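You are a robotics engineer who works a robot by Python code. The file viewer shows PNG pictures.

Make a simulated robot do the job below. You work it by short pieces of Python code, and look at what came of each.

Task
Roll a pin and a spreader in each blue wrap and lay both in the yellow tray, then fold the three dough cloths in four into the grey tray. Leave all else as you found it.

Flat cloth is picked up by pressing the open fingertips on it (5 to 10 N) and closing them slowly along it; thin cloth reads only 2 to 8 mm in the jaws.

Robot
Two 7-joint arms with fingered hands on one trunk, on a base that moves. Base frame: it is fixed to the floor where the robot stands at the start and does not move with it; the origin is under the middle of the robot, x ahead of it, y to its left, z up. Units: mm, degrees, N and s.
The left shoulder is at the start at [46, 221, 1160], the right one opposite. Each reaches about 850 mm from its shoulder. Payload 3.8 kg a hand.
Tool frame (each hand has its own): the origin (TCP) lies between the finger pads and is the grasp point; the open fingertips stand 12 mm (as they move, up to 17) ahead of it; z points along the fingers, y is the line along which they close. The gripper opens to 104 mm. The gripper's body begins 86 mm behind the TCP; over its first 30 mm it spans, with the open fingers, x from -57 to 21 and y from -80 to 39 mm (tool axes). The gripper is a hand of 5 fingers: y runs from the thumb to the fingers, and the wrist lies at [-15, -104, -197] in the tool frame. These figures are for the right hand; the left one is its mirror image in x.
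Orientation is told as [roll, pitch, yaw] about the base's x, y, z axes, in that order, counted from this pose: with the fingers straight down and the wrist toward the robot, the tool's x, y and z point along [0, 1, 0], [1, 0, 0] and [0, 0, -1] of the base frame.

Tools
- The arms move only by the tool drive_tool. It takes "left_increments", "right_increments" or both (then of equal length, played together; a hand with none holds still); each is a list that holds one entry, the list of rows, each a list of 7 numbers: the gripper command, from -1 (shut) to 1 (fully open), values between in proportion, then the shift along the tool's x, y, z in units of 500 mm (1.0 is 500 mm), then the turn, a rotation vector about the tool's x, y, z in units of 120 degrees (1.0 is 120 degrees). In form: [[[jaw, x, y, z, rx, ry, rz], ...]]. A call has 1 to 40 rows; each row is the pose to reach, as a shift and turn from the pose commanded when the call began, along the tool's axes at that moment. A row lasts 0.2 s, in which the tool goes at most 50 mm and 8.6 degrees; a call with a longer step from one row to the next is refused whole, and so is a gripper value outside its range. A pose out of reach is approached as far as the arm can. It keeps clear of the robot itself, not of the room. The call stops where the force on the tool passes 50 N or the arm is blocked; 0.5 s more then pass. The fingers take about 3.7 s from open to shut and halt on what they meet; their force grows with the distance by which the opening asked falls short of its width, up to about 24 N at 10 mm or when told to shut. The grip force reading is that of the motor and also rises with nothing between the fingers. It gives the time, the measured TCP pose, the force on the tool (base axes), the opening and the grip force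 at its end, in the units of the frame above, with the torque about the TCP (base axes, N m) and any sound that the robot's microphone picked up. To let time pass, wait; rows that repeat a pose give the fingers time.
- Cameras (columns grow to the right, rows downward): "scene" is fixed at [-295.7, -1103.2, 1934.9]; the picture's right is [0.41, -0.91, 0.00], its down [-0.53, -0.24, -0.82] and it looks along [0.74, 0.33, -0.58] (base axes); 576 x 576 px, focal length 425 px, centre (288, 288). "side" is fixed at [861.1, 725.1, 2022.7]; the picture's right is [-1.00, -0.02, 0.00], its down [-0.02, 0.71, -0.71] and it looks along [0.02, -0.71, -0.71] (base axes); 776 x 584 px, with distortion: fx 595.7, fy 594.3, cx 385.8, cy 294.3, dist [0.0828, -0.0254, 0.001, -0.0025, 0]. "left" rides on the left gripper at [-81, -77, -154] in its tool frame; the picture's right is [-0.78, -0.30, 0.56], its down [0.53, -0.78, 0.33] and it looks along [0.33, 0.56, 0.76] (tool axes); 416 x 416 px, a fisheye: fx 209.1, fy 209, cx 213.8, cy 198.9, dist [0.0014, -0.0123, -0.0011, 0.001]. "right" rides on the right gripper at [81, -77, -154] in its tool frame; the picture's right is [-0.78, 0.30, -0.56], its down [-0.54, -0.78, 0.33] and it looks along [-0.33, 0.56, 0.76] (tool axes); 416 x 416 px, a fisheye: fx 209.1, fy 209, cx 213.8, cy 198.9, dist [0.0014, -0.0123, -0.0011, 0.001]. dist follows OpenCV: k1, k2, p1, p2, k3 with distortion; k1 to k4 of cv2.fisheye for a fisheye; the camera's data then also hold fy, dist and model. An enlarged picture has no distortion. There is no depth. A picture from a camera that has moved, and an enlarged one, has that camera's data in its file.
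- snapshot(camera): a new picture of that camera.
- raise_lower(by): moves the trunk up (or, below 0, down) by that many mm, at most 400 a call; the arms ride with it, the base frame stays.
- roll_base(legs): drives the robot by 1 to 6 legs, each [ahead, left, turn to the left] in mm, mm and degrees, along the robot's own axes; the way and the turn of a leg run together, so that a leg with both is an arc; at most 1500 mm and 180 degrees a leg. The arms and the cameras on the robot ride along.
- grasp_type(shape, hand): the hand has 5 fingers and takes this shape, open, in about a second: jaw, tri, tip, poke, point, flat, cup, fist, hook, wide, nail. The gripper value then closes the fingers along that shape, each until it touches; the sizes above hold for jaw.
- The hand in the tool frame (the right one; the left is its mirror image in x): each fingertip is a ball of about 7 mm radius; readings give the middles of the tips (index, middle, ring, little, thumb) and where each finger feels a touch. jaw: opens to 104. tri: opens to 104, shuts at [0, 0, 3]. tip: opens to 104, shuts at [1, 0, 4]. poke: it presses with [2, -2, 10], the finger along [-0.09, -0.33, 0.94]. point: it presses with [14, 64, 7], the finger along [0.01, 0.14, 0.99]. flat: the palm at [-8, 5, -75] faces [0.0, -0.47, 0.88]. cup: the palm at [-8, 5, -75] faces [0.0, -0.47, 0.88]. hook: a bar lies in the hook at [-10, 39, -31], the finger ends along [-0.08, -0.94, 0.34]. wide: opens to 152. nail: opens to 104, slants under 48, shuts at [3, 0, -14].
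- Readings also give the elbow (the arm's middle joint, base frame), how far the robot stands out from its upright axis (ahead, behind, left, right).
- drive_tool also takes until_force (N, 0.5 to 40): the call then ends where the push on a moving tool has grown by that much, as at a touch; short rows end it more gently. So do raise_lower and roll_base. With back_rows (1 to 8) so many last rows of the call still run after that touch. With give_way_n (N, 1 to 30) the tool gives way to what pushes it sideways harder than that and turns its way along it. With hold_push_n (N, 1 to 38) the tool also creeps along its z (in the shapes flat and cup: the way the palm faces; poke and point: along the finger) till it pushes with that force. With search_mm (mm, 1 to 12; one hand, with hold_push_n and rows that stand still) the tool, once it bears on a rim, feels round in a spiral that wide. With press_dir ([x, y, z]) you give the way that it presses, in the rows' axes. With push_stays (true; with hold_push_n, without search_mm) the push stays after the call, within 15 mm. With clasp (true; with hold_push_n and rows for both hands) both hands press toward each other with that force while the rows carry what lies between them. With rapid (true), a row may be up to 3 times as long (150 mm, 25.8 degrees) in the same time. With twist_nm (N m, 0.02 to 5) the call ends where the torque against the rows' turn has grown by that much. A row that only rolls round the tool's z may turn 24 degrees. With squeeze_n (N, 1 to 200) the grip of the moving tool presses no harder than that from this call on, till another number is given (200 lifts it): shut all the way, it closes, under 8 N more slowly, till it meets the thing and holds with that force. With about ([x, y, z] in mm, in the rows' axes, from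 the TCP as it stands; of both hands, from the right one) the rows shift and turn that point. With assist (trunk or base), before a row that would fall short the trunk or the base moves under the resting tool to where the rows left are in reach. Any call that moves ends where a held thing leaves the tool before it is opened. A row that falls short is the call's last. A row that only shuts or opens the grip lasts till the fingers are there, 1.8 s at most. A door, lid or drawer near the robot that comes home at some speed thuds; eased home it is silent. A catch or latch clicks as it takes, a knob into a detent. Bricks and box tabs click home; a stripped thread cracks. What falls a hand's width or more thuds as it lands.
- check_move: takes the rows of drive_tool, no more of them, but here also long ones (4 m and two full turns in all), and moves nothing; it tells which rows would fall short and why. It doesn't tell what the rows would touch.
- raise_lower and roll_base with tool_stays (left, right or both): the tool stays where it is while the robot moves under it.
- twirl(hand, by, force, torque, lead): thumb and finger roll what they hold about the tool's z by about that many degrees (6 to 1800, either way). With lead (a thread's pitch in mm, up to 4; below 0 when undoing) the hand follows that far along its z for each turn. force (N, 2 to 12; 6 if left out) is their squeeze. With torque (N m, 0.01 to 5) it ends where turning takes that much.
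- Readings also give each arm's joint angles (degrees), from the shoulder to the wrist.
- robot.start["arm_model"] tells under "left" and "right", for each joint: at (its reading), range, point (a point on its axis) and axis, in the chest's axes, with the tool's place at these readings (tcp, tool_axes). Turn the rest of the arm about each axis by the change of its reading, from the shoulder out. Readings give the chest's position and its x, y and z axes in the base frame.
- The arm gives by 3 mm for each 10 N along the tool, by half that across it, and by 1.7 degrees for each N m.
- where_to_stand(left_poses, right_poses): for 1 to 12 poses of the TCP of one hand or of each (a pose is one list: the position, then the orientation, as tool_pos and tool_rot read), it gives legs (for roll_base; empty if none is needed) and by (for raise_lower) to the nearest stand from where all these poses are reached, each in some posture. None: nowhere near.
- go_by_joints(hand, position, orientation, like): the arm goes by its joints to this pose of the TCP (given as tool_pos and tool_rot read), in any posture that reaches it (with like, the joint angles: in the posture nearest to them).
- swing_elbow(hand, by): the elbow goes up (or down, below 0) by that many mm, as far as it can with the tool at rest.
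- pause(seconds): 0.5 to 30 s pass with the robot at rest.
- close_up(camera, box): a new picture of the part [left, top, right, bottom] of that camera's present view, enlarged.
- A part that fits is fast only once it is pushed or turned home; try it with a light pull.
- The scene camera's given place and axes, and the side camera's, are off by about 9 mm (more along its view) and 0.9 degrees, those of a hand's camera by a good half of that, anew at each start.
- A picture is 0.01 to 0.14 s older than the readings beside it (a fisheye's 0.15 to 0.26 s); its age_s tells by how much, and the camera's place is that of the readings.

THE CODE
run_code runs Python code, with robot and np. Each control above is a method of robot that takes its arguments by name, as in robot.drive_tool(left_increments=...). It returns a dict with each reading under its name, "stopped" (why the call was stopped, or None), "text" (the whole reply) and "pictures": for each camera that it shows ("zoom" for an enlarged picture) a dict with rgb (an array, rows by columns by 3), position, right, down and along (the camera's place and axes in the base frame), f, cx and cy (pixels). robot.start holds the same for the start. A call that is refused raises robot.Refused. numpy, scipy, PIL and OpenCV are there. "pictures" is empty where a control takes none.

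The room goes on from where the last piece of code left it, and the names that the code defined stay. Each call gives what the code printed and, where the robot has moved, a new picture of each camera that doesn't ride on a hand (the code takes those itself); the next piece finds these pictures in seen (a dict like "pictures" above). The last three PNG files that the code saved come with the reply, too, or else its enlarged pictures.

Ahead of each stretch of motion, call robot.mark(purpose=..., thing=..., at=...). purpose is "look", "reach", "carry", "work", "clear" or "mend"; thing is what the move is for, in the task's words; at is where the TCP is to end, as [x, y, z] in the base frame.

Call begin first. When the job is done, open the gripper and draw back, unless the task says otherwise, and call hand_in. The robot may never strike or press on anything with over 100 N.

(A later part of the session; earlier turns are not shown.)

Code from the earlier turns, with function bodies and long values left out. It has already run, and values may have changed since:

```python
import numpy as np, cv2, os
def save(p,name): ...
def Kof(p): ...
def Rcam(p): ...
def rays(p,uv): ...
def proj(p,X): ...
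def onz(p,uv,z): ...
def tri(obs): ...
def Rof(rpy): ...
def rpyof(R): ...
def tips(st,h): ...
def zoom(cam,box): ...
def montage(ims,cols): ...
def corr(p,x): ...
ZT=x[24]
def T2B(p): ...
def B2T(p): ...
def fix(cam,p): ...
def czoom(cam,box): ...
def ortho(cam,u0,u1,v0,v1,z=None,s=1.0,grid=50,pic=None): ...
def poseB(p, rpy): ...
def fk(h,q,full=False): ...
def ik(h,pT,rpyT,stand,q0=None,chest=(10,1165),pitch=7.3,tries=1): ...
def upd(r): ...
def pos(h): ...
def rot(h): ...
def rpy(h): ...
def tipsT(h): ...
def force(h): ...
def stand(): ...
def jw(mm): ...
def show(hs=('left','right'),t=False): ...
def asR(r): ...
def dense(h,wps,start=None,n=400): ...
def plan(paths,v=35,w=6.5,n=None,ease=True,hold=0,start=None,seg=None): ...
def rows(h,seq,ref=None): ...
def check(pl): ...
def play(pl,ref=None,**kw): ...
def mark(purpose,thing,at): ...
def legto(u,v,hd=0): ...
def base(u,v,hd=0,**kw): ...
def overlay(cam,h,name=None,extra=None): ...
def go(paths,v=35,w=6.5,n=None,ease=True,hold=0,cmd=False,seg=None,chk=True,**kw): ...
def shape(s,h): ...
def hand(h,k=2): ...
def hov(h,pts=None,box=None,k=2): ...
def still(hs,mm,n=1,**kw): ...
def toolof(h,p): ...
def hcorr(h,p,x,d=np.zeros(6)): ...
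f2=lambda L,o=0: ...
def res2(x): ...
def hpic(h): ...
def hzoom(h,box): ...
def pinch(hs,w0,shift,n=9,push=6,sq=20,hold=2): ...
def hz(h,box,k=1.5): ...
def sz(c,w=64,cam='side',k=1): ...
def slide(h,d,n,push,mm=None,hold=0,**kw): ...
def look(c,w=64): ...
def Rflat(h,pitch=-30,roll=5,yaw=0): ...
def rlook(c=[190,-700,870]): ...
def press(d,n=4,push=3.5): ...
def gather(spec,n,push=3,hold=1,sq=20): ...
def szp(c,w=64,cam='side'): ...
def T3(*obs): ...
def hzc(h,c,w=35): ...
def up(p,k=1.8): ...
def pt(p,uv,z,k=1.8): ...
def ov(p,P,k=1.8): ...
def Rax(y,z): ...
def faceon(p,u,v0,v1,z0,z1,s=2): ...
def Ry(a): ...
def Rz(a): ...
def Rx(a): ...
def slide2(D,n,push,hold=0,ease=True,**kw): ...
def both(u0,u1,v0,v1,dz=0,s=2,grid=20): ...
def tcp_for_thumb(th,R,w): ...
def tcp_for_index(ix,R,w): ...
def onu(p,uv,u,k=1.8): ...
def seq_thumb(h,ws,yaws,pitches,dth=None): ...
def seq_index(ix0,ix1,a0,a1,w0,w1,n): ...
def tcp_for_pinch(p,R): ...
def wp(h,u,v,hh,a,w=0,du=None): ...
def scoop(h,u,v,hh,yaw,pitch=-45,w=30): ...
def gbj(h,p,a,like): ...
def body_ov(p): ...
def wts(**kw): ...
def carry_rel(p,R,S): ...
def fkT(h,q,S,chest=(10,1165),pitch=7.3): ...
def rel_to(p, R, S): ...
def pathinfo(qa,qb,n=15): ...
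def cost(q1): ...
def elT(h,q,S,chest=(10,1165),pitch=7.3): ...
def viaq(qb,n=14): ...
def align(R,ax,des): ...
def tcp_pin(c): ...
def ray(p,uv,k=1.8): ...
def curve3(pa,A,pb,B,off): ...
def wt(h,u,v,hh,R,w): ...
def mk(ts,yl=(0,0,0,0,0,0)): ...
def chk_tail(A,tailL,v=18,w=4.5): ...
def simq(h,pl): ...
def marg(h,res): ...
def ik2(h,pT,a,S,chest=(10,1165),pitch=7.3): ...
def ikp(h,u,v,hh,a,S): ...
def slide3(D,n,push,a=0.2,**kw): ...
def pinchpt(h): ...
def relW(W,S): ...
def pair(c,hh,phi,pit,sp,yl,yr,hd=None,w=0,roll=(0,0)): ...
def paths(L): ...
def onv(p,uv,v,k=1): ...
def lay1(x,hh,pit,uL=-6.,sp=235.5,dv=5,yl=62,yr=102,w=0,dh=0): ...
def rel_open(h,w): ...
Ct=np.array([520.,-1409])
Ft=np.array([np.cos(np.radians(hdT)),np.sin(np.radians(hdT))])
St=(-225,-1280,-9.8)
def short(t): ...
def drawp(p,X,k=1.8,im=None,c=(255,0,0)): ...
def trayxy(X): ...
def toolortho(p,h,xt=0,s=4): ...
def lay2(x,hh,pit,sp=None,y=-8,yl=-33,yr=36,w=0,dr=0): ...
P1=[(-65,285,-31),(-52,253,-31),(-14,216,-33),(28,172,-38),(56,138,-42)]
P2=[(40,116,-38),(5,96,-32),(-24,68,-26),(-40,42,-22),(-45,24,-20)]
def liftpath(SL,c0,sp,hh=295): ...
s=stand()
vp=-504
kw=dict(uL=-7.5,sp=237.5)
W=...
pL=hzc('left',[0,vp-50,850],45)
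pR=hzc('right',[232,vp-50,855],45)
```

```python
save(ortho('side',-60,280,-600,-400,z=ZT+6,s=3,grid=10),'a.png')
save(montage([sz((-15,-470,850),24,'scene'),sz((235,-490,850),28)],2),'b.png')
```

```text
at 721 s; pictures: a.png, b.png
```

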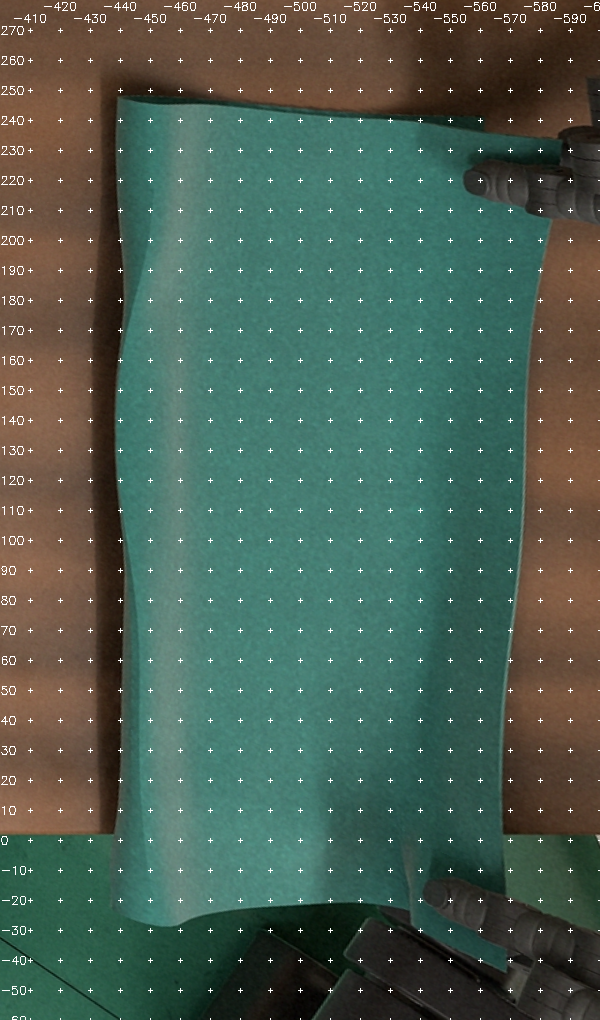

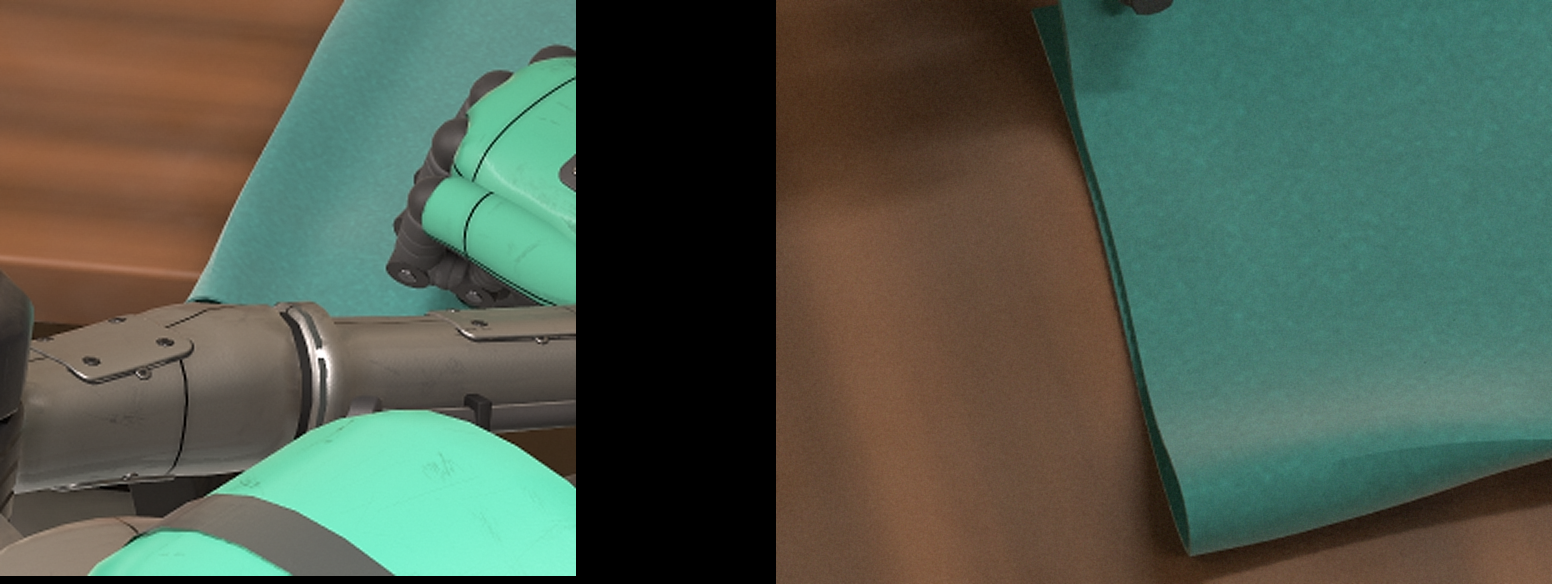

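```python
go(paths([lay1(-57,19,-42,dv=6,**kw)]),n=4)
mark('clear','green dough cloth (first fold)',(-25,vp-100,885))
go({h:[rel_open(h,16)] for h in('left','right')},n=4,ease=False)
go({'left':[(pos('left')+[-8,-20,1],None,20),(pos('left')+[-22,-45,22],None,26)],'right':[(pos('right')+[4,-20,2],None,20),(pos('right')+[4,-45,24],None,26)]},v=13); show(['left','right'])
save(ortho('side',-60,280,-620,-400,z=ZT+4,s=3,grid=20),'a.png')
save(montage([sz((-15,vp,845),28,'scene'),sz((-10,vp,845),32)],2),'b.png')
save(montage([up(hzc('left',[0,vp-50,845],45)),up(hzc('right',[232,vp-50,850],45))],2),'c.png')
```

```text
t 728.9 stopped None stand [-365.  -889.    56.1]
  left [ -27.4 -603.1  892.3] [  0.1 -42.   61.8] F [ 0.4 -0.5 -1. ] w 26.6 gf 0.0 elb [-349. -533. 1018.] q [69, -2, -105, 103, -16, -114, 102]
  right [ 231.9 -595.7  900.6] [ -0.2 -41.9 102.4] F [-0.3  0.6 -0.2] w 25.3 gf 0.0 elb [   88. -1053.  1021.] q [23, 60, -18, 80, 141, -46, -86]
   left joints allow a turn about the tool's z of: [130.0, -30.0] | right joints allow a turn about the tool's z of: [40.0, -110.0] | stops so far: 2, the hardest at 69 N
at 729 s; pictures: scene, side, a.png, b.png, c.png
```

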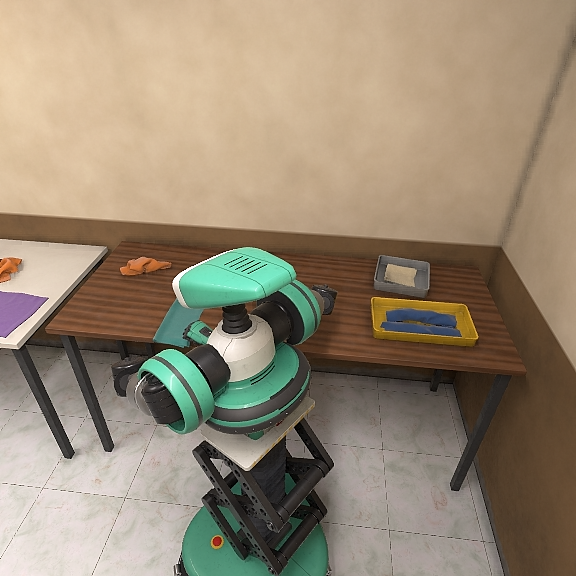

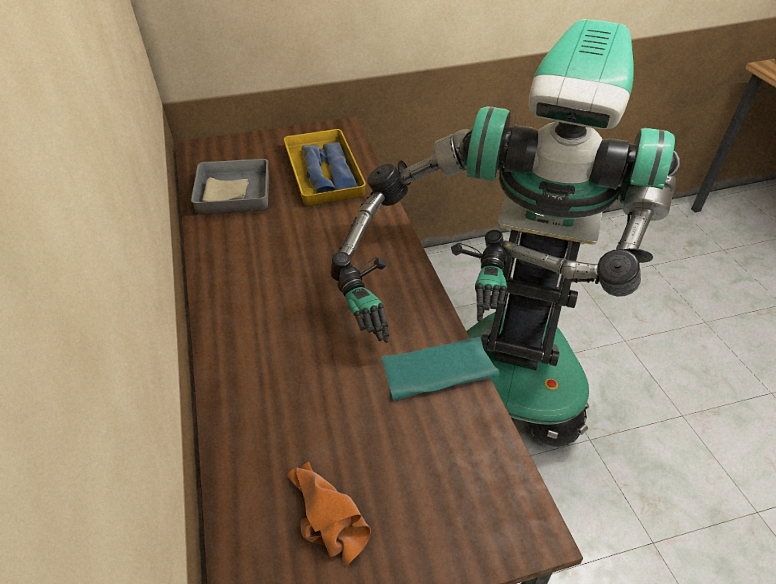

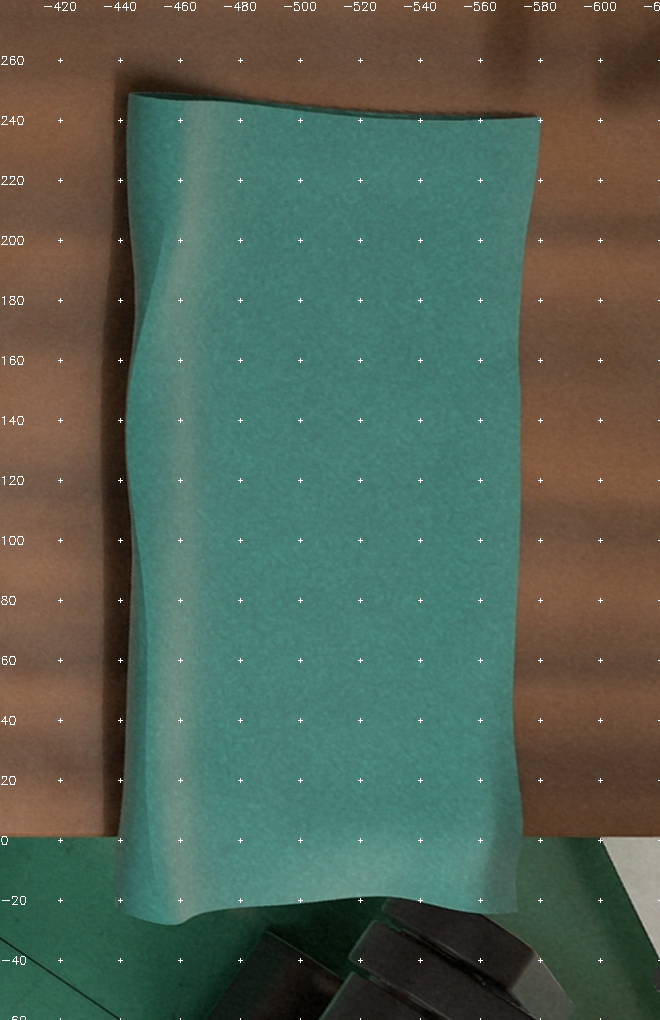

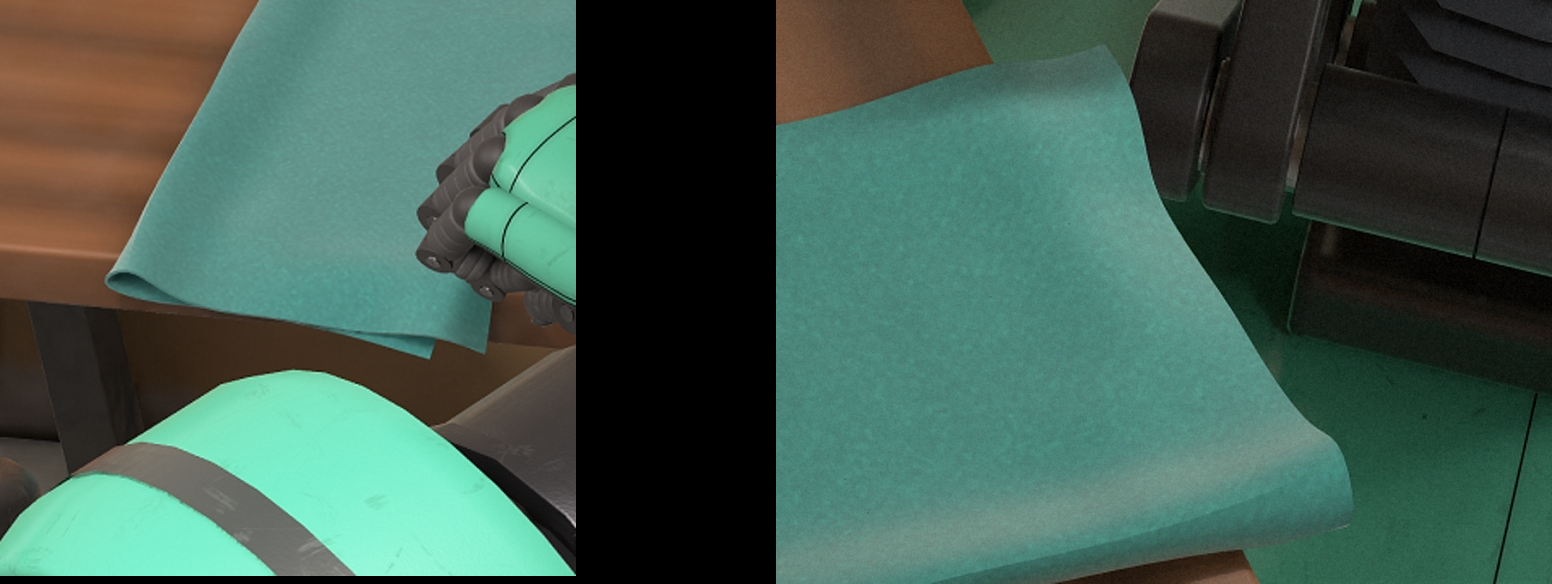

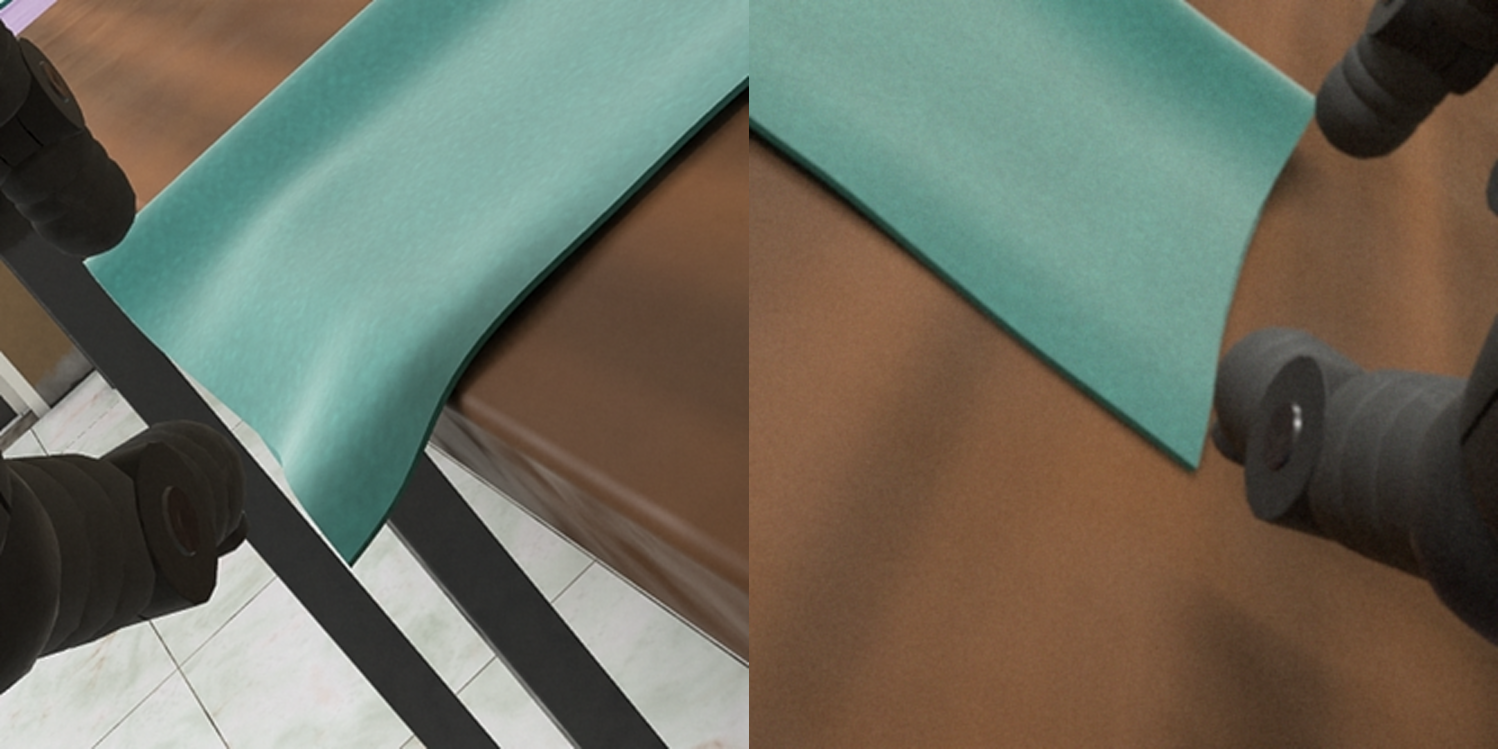

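```python
S2=(-455,-503,0.3); R0L=Rof((0,-45,-36)); R0R=Rof((0,-45,36))
mark('reach','green dough cloth (folded end)',(0,-458,848))
tl=wt('left',-52,-444,28,R0L,36); tr=wt('right',-45,-562,28,R0R,36)
A={'left':[(pos('left')+[-70,15,12],(0,-43,45),32),(*carry_rel(tl[0],tl[1],S2),36)],'right':[(pos('right')+[-170,-30,14],(0,-43,97),32),(*carry_rel(tr[0],tr[1],S2),36)]}
print(A['left'][1][0].round(0),A['right'][1][0].round(0))
s=short(check(plan(A,v=36))); print(s)
if s==['ok']:
    go(A,v=36,w=6.5); show(['left','right'])
    base(*S2); show(['left','right']); print(tipsT('left')[[0,4]].round(0),tipsT('right')[[0,4]].round(0))
    pL=hzc('left',[-5,-495,840],58); pR=hzc('right',[0,-512,845],58)
    save(montage([up(pL),up(pR)],2),'a.png')
    ps=szp((-10,-505,842),32); save(ps,'b.png')
```

```text
[-173. -517.  891.] [ -86. -567.  896.]
['ok']
t 731.8 stopped None stand [-365.  -889.    56.1]
  left [-173.5 -515.7  890.5] [ -0.2 -45.1  19.8] F [ 0.1 -0.9 -1. ] w 36.1 gf 0.0 elb [-652. -464. 1105.] q [81, 64, -120, 136, -52, -47, 115]
  right [ -86.7 -567.5  895.8] [  0.3 -44.7  91.6] F [-0.1  0.6  0.1] w 35.2 gf 0.1 elb [   63. -1081.  1001.] q [11, 60, -46, 136, 145, 25, -101]
   left joints allow a turn about the tool's z of: [40.0, -120.0] | right joints allow a turn about the tool's z of: [110.0, -300.0] | stops so far: 2, the hardest at 69 N
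t 734.8 stopped None stand [-449.8 -490.1   -1.1]
  left [ -38.6 -449.4  891.2] [ -0.1 -45.1 -37. ] F [-1.  -0.6 -1.3] w 36.1 gf 0.0 elb [-257.  -20. 1105.] q [81, 64, -120, 136, -51, -47, 115]
  right [ -34.2 -549.7  896.2] [  0.4 -44.8  34.8] F [ 0.3  0.1 -0.3] w 35.2 gf 0.1 elb [-382. -956. 1001.] q [11, 61, -46, 136, 145, 25, -101]
   stops so far: 2, the hardest at 69 N
[[ -22. -461.  906.]
 [ -51. -440.  872.]] [[ -18. -539.  911.]
 [ -47. -559.  876.]]
at 735 s; pictures: scene, side, a.png, b.png
```

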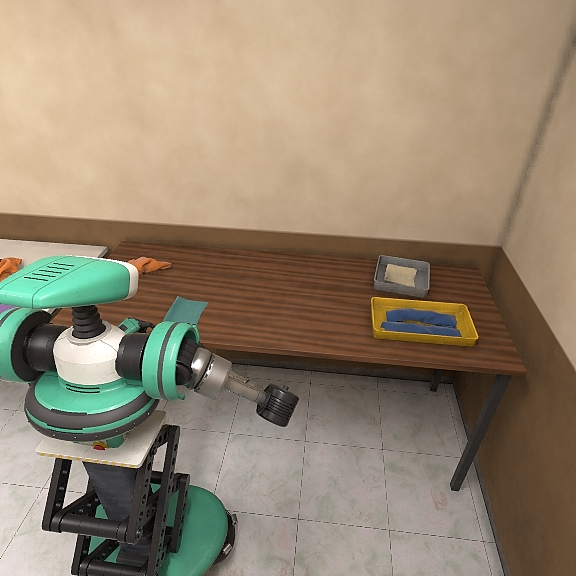

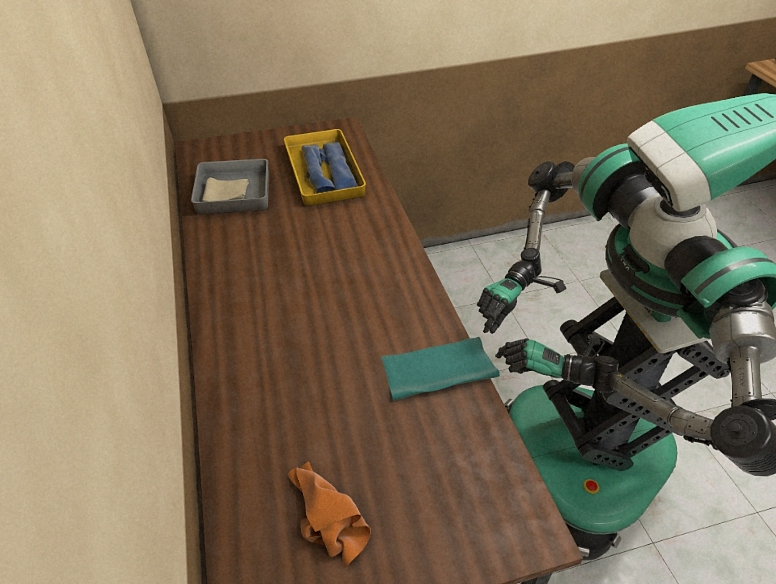

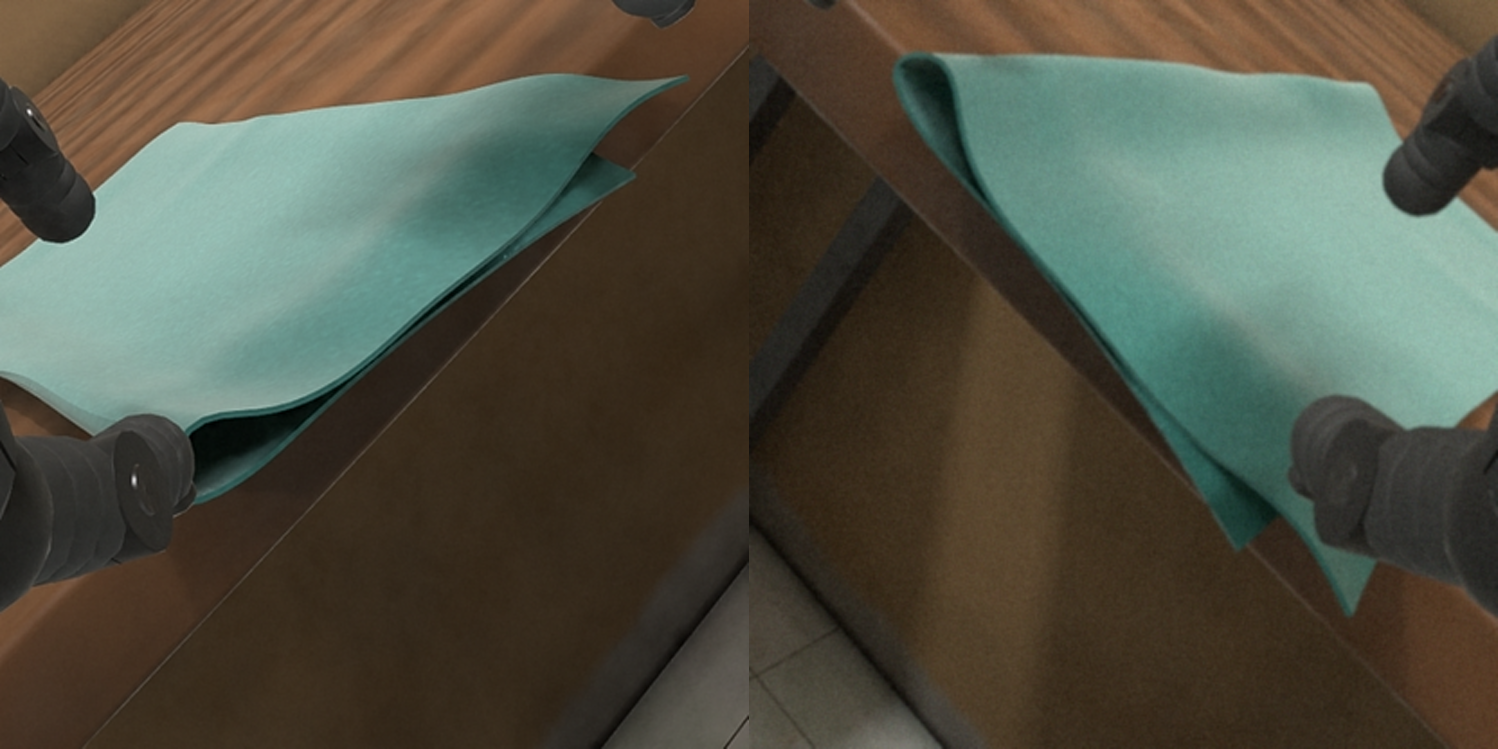

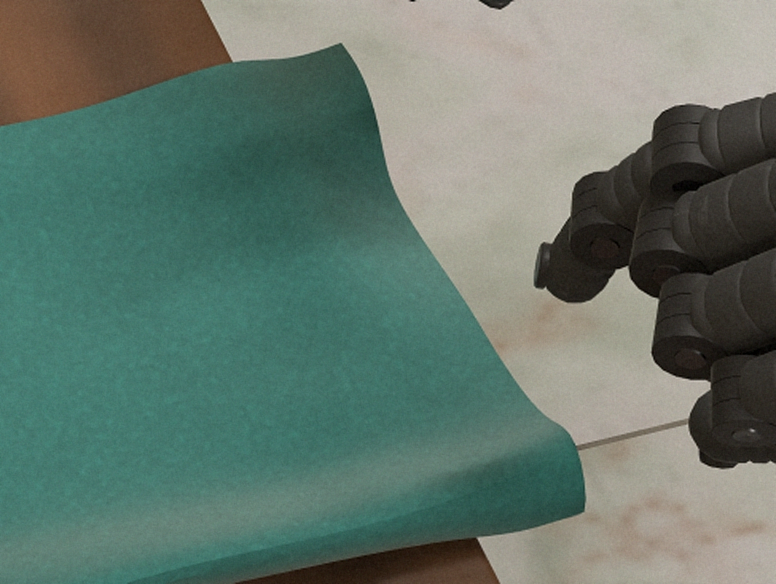

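```python
k=1.8
print('bottom corner',T3((pL,(635,176),k),(pR,(489,549),k)))
print('top corner',T3((pL,(688,77),k),(pR,(602,615),k)),T3((ps,(342,43),1),(pR,(602,615),k)),T3((ps,(342,43),1),(pL,(688,77),k)))
for u in(-16,-20,-24): print('R',onu(pR,(489,549),u+8),onu(pR,(602,615),u+8),onu(pR,(400,415),u+8),'L',onu(pL,(200,503),u-3),onu(pL,(185,440),u-3),onu(pL,(635,176),u-3))
```

```text
bottom corner (array([ -34., -556.,   -3.]), [4.1, 4.1])
top corner (array([ -38., -577.,    5.]), [4.0, 4.0]) (array([ -25., -576.,    2.]), [1.4, 1.4]) (array([ -30., -583.,   -5.]), [2.9, 2.9])
R [  -8. -553.  828.] [  -8. -577.  835.] [  -8. -522.  834.] L [ -19. -449.  843.] [ -19. -454.  854.] [ -19. -569.  825.]
R [ -12. -553.  830.] [ -12. -577.  837.] [ -12. -523.  836.] L [ -23. -448.  845.] [ -23. -453.  856.] [ -23. -566.  827.]
R [ -16. -554.  832.] [ -16. -577.  839.] [ -16. -524.  839.] L [ -27. -447.  847.] [ -27. -452.  858.] [ -27. -563.  829.]
at 735 s; pictures: none, as the robot has not moved
```

```python
A={'left':[wt('left',-46,-445,8,R0L,36),wt('left',-43,-448,-14,R0L,39),wt('left',-14,-458,-16,R0L,39)],
   'right':[wt('right',-40,-556,4,R0R,44),wt('right',-35,-551,-29,R0R,53),wt('right',-5,-540,-31,R0R,53)]}
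go(A,v=16,w=6.5); show(['left','right']); print(tipsT('left')[[0,4]].round(0),tipsT('right')[[0,4]].round(0))
pL=hzc('left',[-5,-495,840],62); pR=hzc('right',[0,-508,843],62)
save(montage([up(pL),up(pR)],2),'a.png')
save(sz((-10,-505,842),32),'b.png')
```

```text
t 737.4 stopped None stand [-449.9 -490.3   -1. ]
  left [  -0.2 -467.   847.5] [ -0.5 -45.  -35.9] F [-0.8 -0.5 -1.2] w 38.9 gf 0.0 elb [-222.  -52. 1082.] q [77, 54, -118, 123, -53, -48, 121]
  right [  13.  -527.4  842.4] [ -0.1 -45.1  36.1] F [0.2 0.2 0.1] w 51.5 gf 0.0 elb [-358. -916.  957.] q [17, 49, -50, 120, 139, 18, -100]
   left joints allow a turn about the tool's z of: [90.0, -150.0] | right joints allow a turn about the tool's z of: [100.0, -290.0] | stops so far: 2, the hardest at 69 N
[[  17. -479.  864.]
 [ -14. -457.  827.]] [[  35. -512.  863.]
 [  -4. -541.  816.]]
at 737 s; pictures: scene, side, a.png, b.png
```

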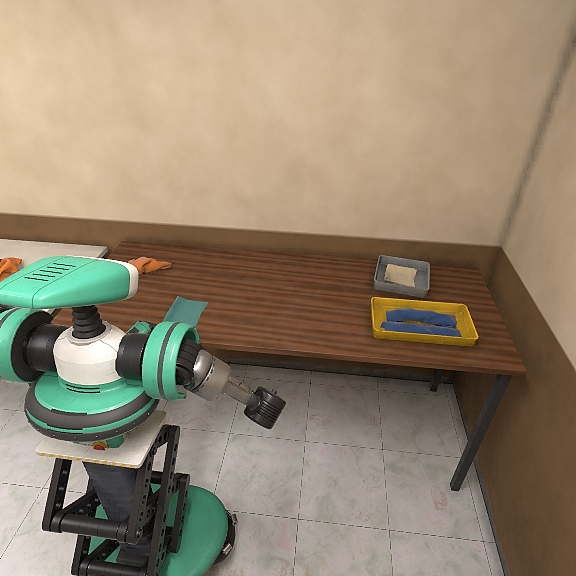

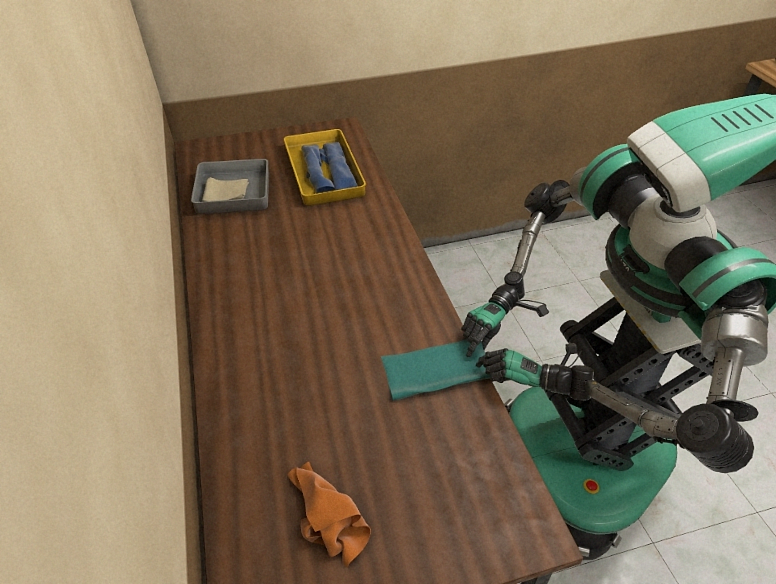

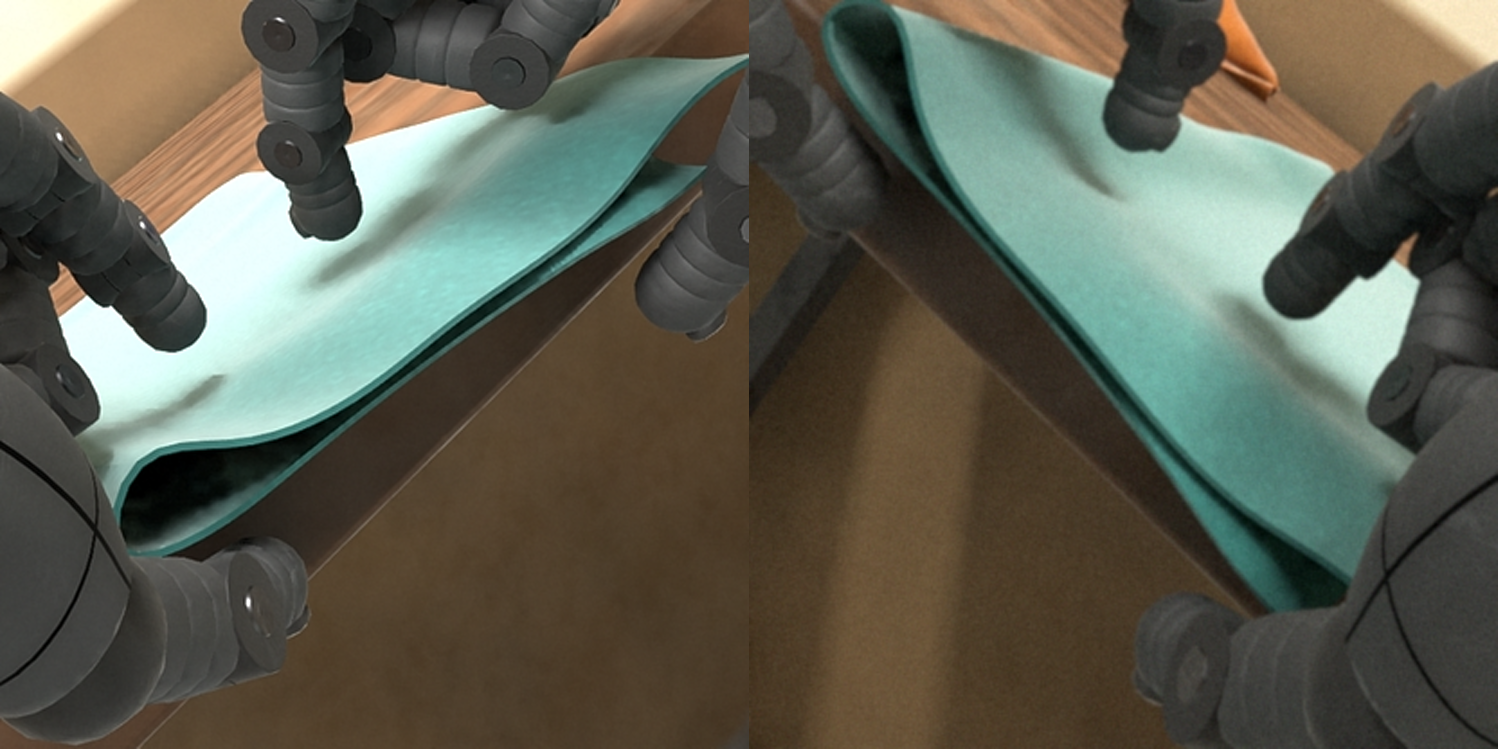

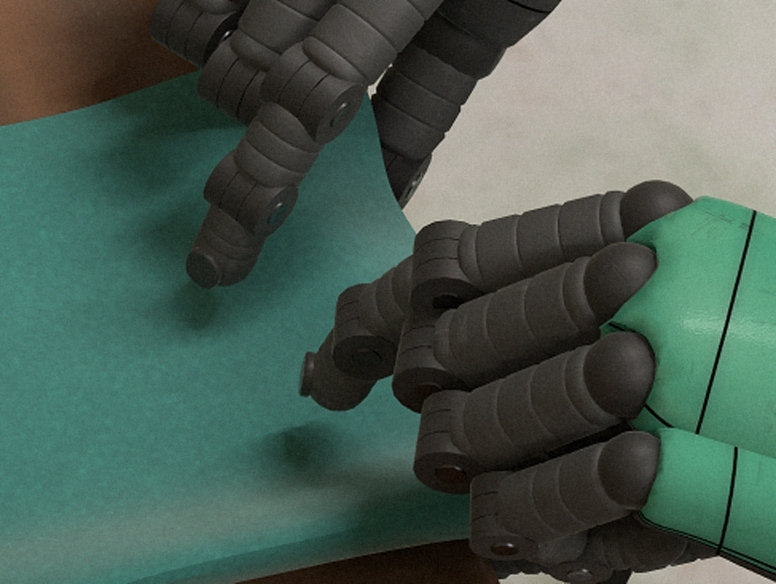

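```python
A={'left':[wt('left',-13,-458,-3,R0L,22),wt('left',-11,-459,6,R0L,0)],'right':[wt('right',-4,-541,-9,R0R,27),wt('right',-3,-542,6,R0R,0)]}
go(A,n=10,ease=False,hold=2,squeeze_n=5); show(['left','right'])
print(pinchpt('left').round(1),pinchpt('right').round(1))
pL=hzc('left',[-5,-497,852],60); pR=hzc('right',[0,-508,855],60)
save(montage([up(pL),up(pR)],2),'a.png')
save(sz((-10,-505,850),32),'b.png')
```

```text
t 740.3 stopped None stand [-449.9 -490.3   -1. ]
  left [  -9.1 -460.6  855.9] [  0.6 -45.1 -36.1] F [-0.9 -0.7 -0.5] w 0.0 gf 4.5 elb [-229.  -44. 1086.] q [78, 56, -118, 126, -52, -49, 118]
  right [  -1.  -540.1  860.7] [ -0.1 -45.1  36.1] F [0.3 0.3 0.4] w 0.0 gf 4.6 elb [-367. -933.  974.] q [15, 53, -48, 125, 140, 19, -99]
   left_mean force: [-0.54, -0.98, -0.77] | right_mean force: [0.47, 0.61, 0.19] | left joints allow a turn about the tool's z of: [90.0, -140.0] | right joints allow a turn about the tool's z of: [110.0, -290.0] | stops so far: 2, the hardest at 69 N
[  -7.7 -461.6  852.7] [   0.4 -539.1  857.5]
at 740 s; pictures: scene, side, a.png, b.png
```

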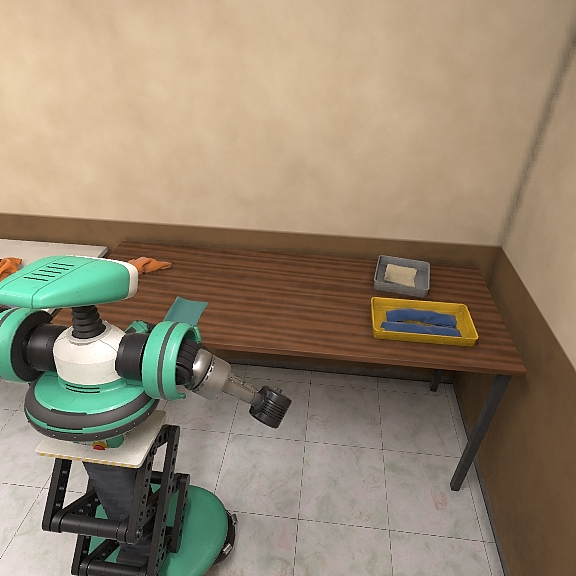

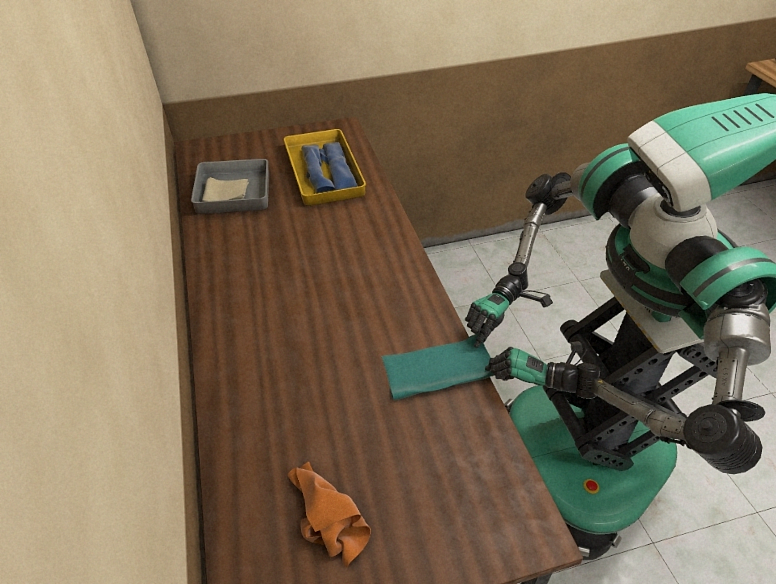

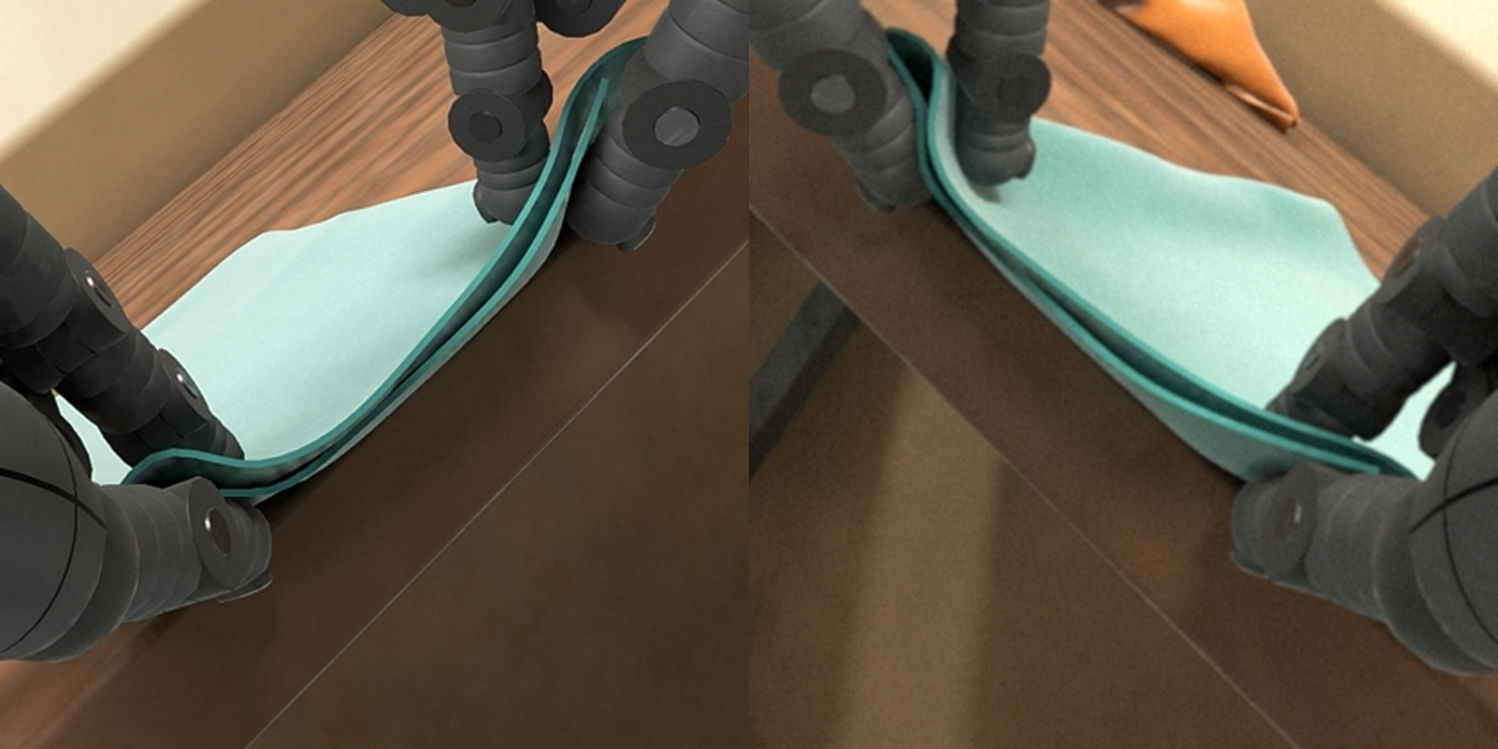

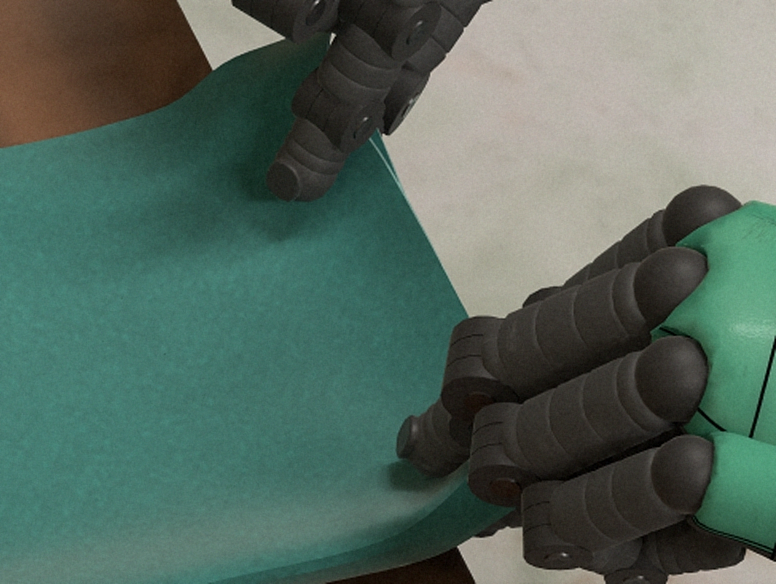

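```python
SP2=80
cs,_=carry_rel(np.r_[Ct+Ft*-80,0],(0,0,0),St); ph=stand()[2]
c0=np.array([-7.7,-500.3]); d=cs[:2]-c0
L=[pair(c0+[22,0],60,0,-44,79,-35,38),pair(c0+[78,d[1]*0.3],160,ph*0.3,-41,SP2,-34,40),pair(c0+[165,d[1]*0.7],270,ph*0.7,-36,SP2,-33,40),pair(cs[:2],330,ph,-32,SP2,-33,37)]
A=paths(L)
B={h:A[h]+relW([lay2(*p)[h] for p in P1+P2],St) for h in A}
s=short(check(plan(B))); print(s)
if s==['ok']:
    mark('carry','green dough cloth (to the grey tray)',np.r_[Ct+Ft*-80,1173])
    go(A,v=30,w=5,squeeze_n=5); show(['left','right'])
    base(*St); show(['left','right']); print(trayxy(pinchpt('left')),trayxy(pinchpt('right')))
    pL=hpic('left'); pR=hpic('right'); ps=szp((470,-1400,960),64)
    save(ps,'a.png'); save(montage([up(pL,1.8),up(pR,1.8)],2),'b.png')
```

```text
['ok']
t 746.1 stopped None stand [-450.  -490.2   -1. ]
  left [ 226.9 -462.6 1176.3] [ -0.2 -32.  -34.2] F [-0.6 -2.5 -1.2] w 0.0 gf 5.2 elb [-141. -136. 1150.] q [92, 33, -61, 84, 64, -49, 18]
  right [ 233.4 -542.  1180.3] [  0.3 -32.1  35.9] F [ 0.2  1.8 -0.1] w 0.0 gf 4.5 elb [-199. -829. 1329.] q [140, 27, -134, 80, 144, -12, -14]
   left joints allow a turn about the tool's z of: [70.0, -130.0] | right joints allow a turn about the tool's z of: [10.0, -60.0] | stops so far: 2, the hardest at 69 N
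t 750.6 stopped None stand [ -226.9 -1260.5    -9.9]
  left [  450.5 -1337.3  1176. ] [ -0.2 -32.2 -43. ] F [-0.9 -2.6 -1.1] w 0.0 gf 4.8 elb [ 138. -957. 1150.] q [92, 33, -61, 85, 63, -49, 18]
  right [  444.6 -1417.4  1180.8] [  0.3 -31.7  27. ] F [0.6 2.3 0.1] w 0.0 gf 4.8 elb [  -27. -1634.  1329.] q [140, 27, -133, 80, 144, -12, -14]
   stops so far: 2, the hardest at 69 N
[-80.  58.] [-72. -20.]
at 751 s; pictures: scene, side, a.png, b.png
```

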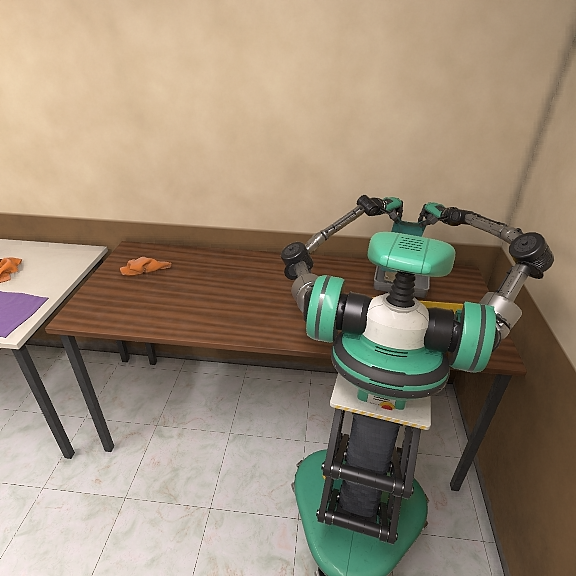

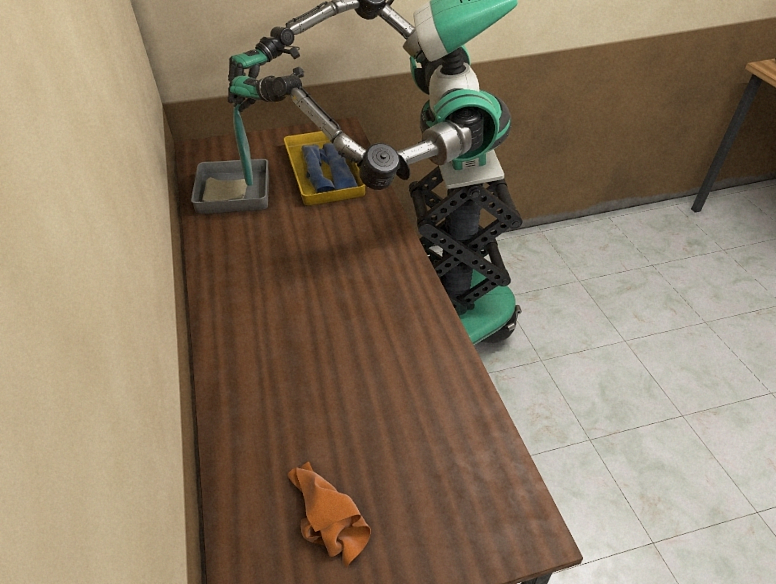

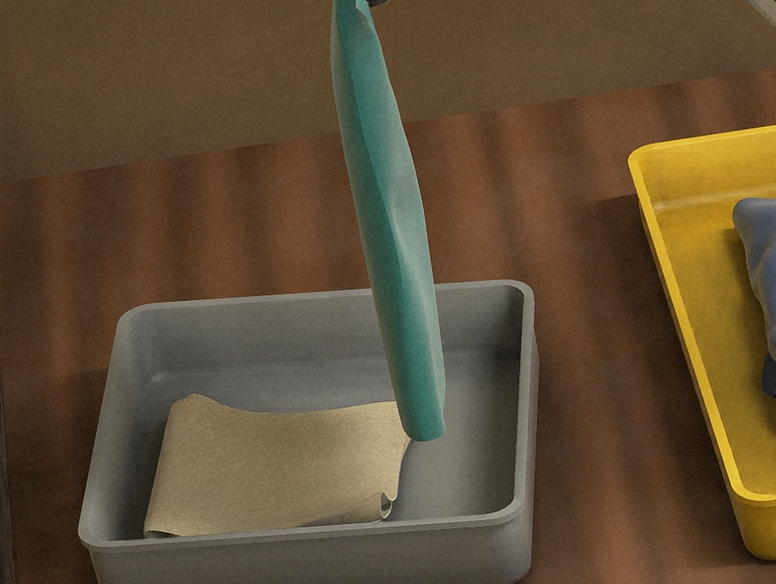

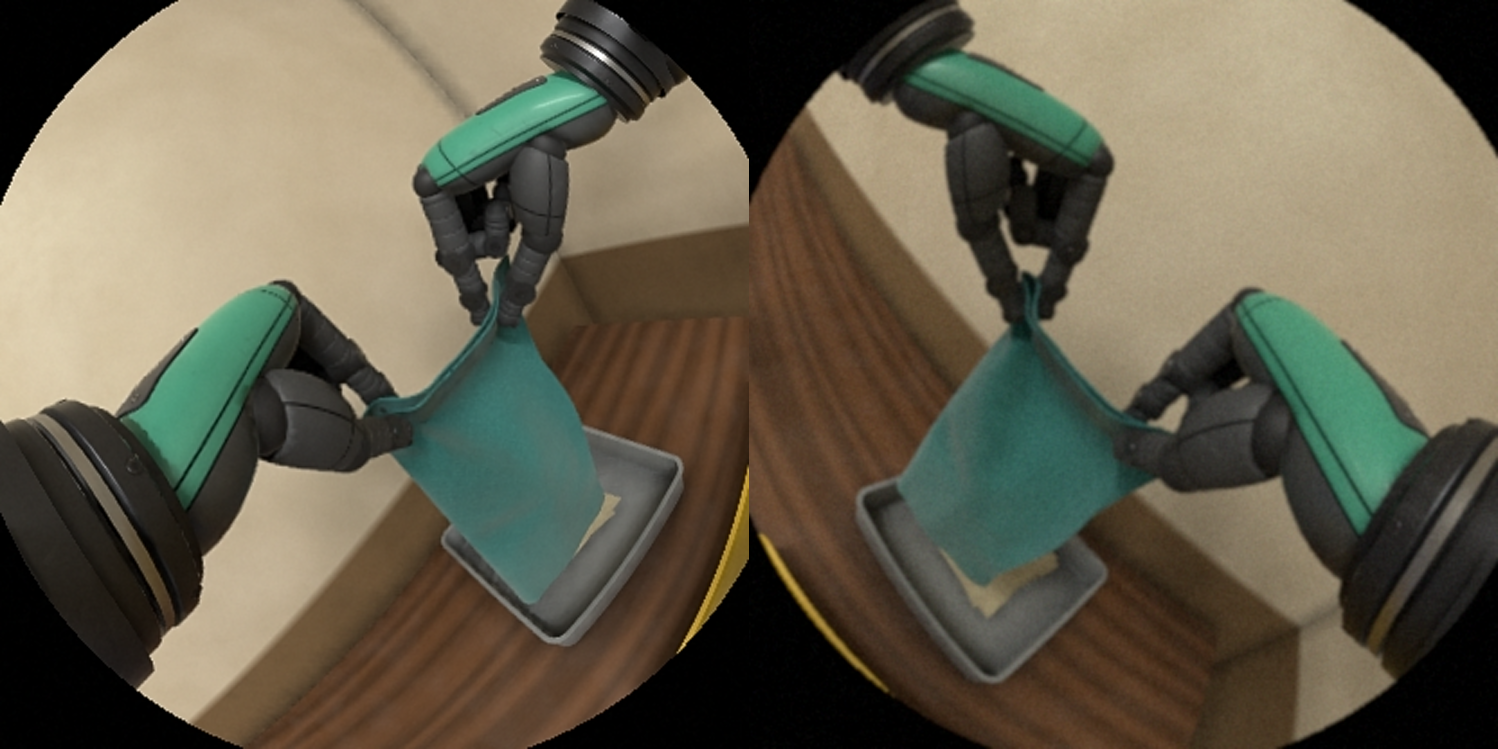

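```python
for a,b,c in[((533,603),(149,486),(428,441)),((604,497),(237,586),None)]:
    X,e=T3((pL,a,1.8),(pR,b,1.8)); print(X,e,trayxy(X))
    if c: X,e=T3((pL,a,1.8),(ps,c,1)); print(' side+L',X,e,trayxy(X))
qL=hzc('left',np.r_[Ct+Ft*-60,920],45); qR=hzc('right',np.r_[Ct+Ft*-60,920],45)
save(montage([up(qL),up(qR)],2),'a.png')
```

```text
[  452. -1308.   100.] [0.1, 0.1] [-84.  88.]
 side+L [  463. -1309.    82.] [1.7, 1.7] [-73.  89.]
[  454. -1432.    87.] [5.1, 5.1] [-61. -34.]
at 752 s; pictures: a.png
```

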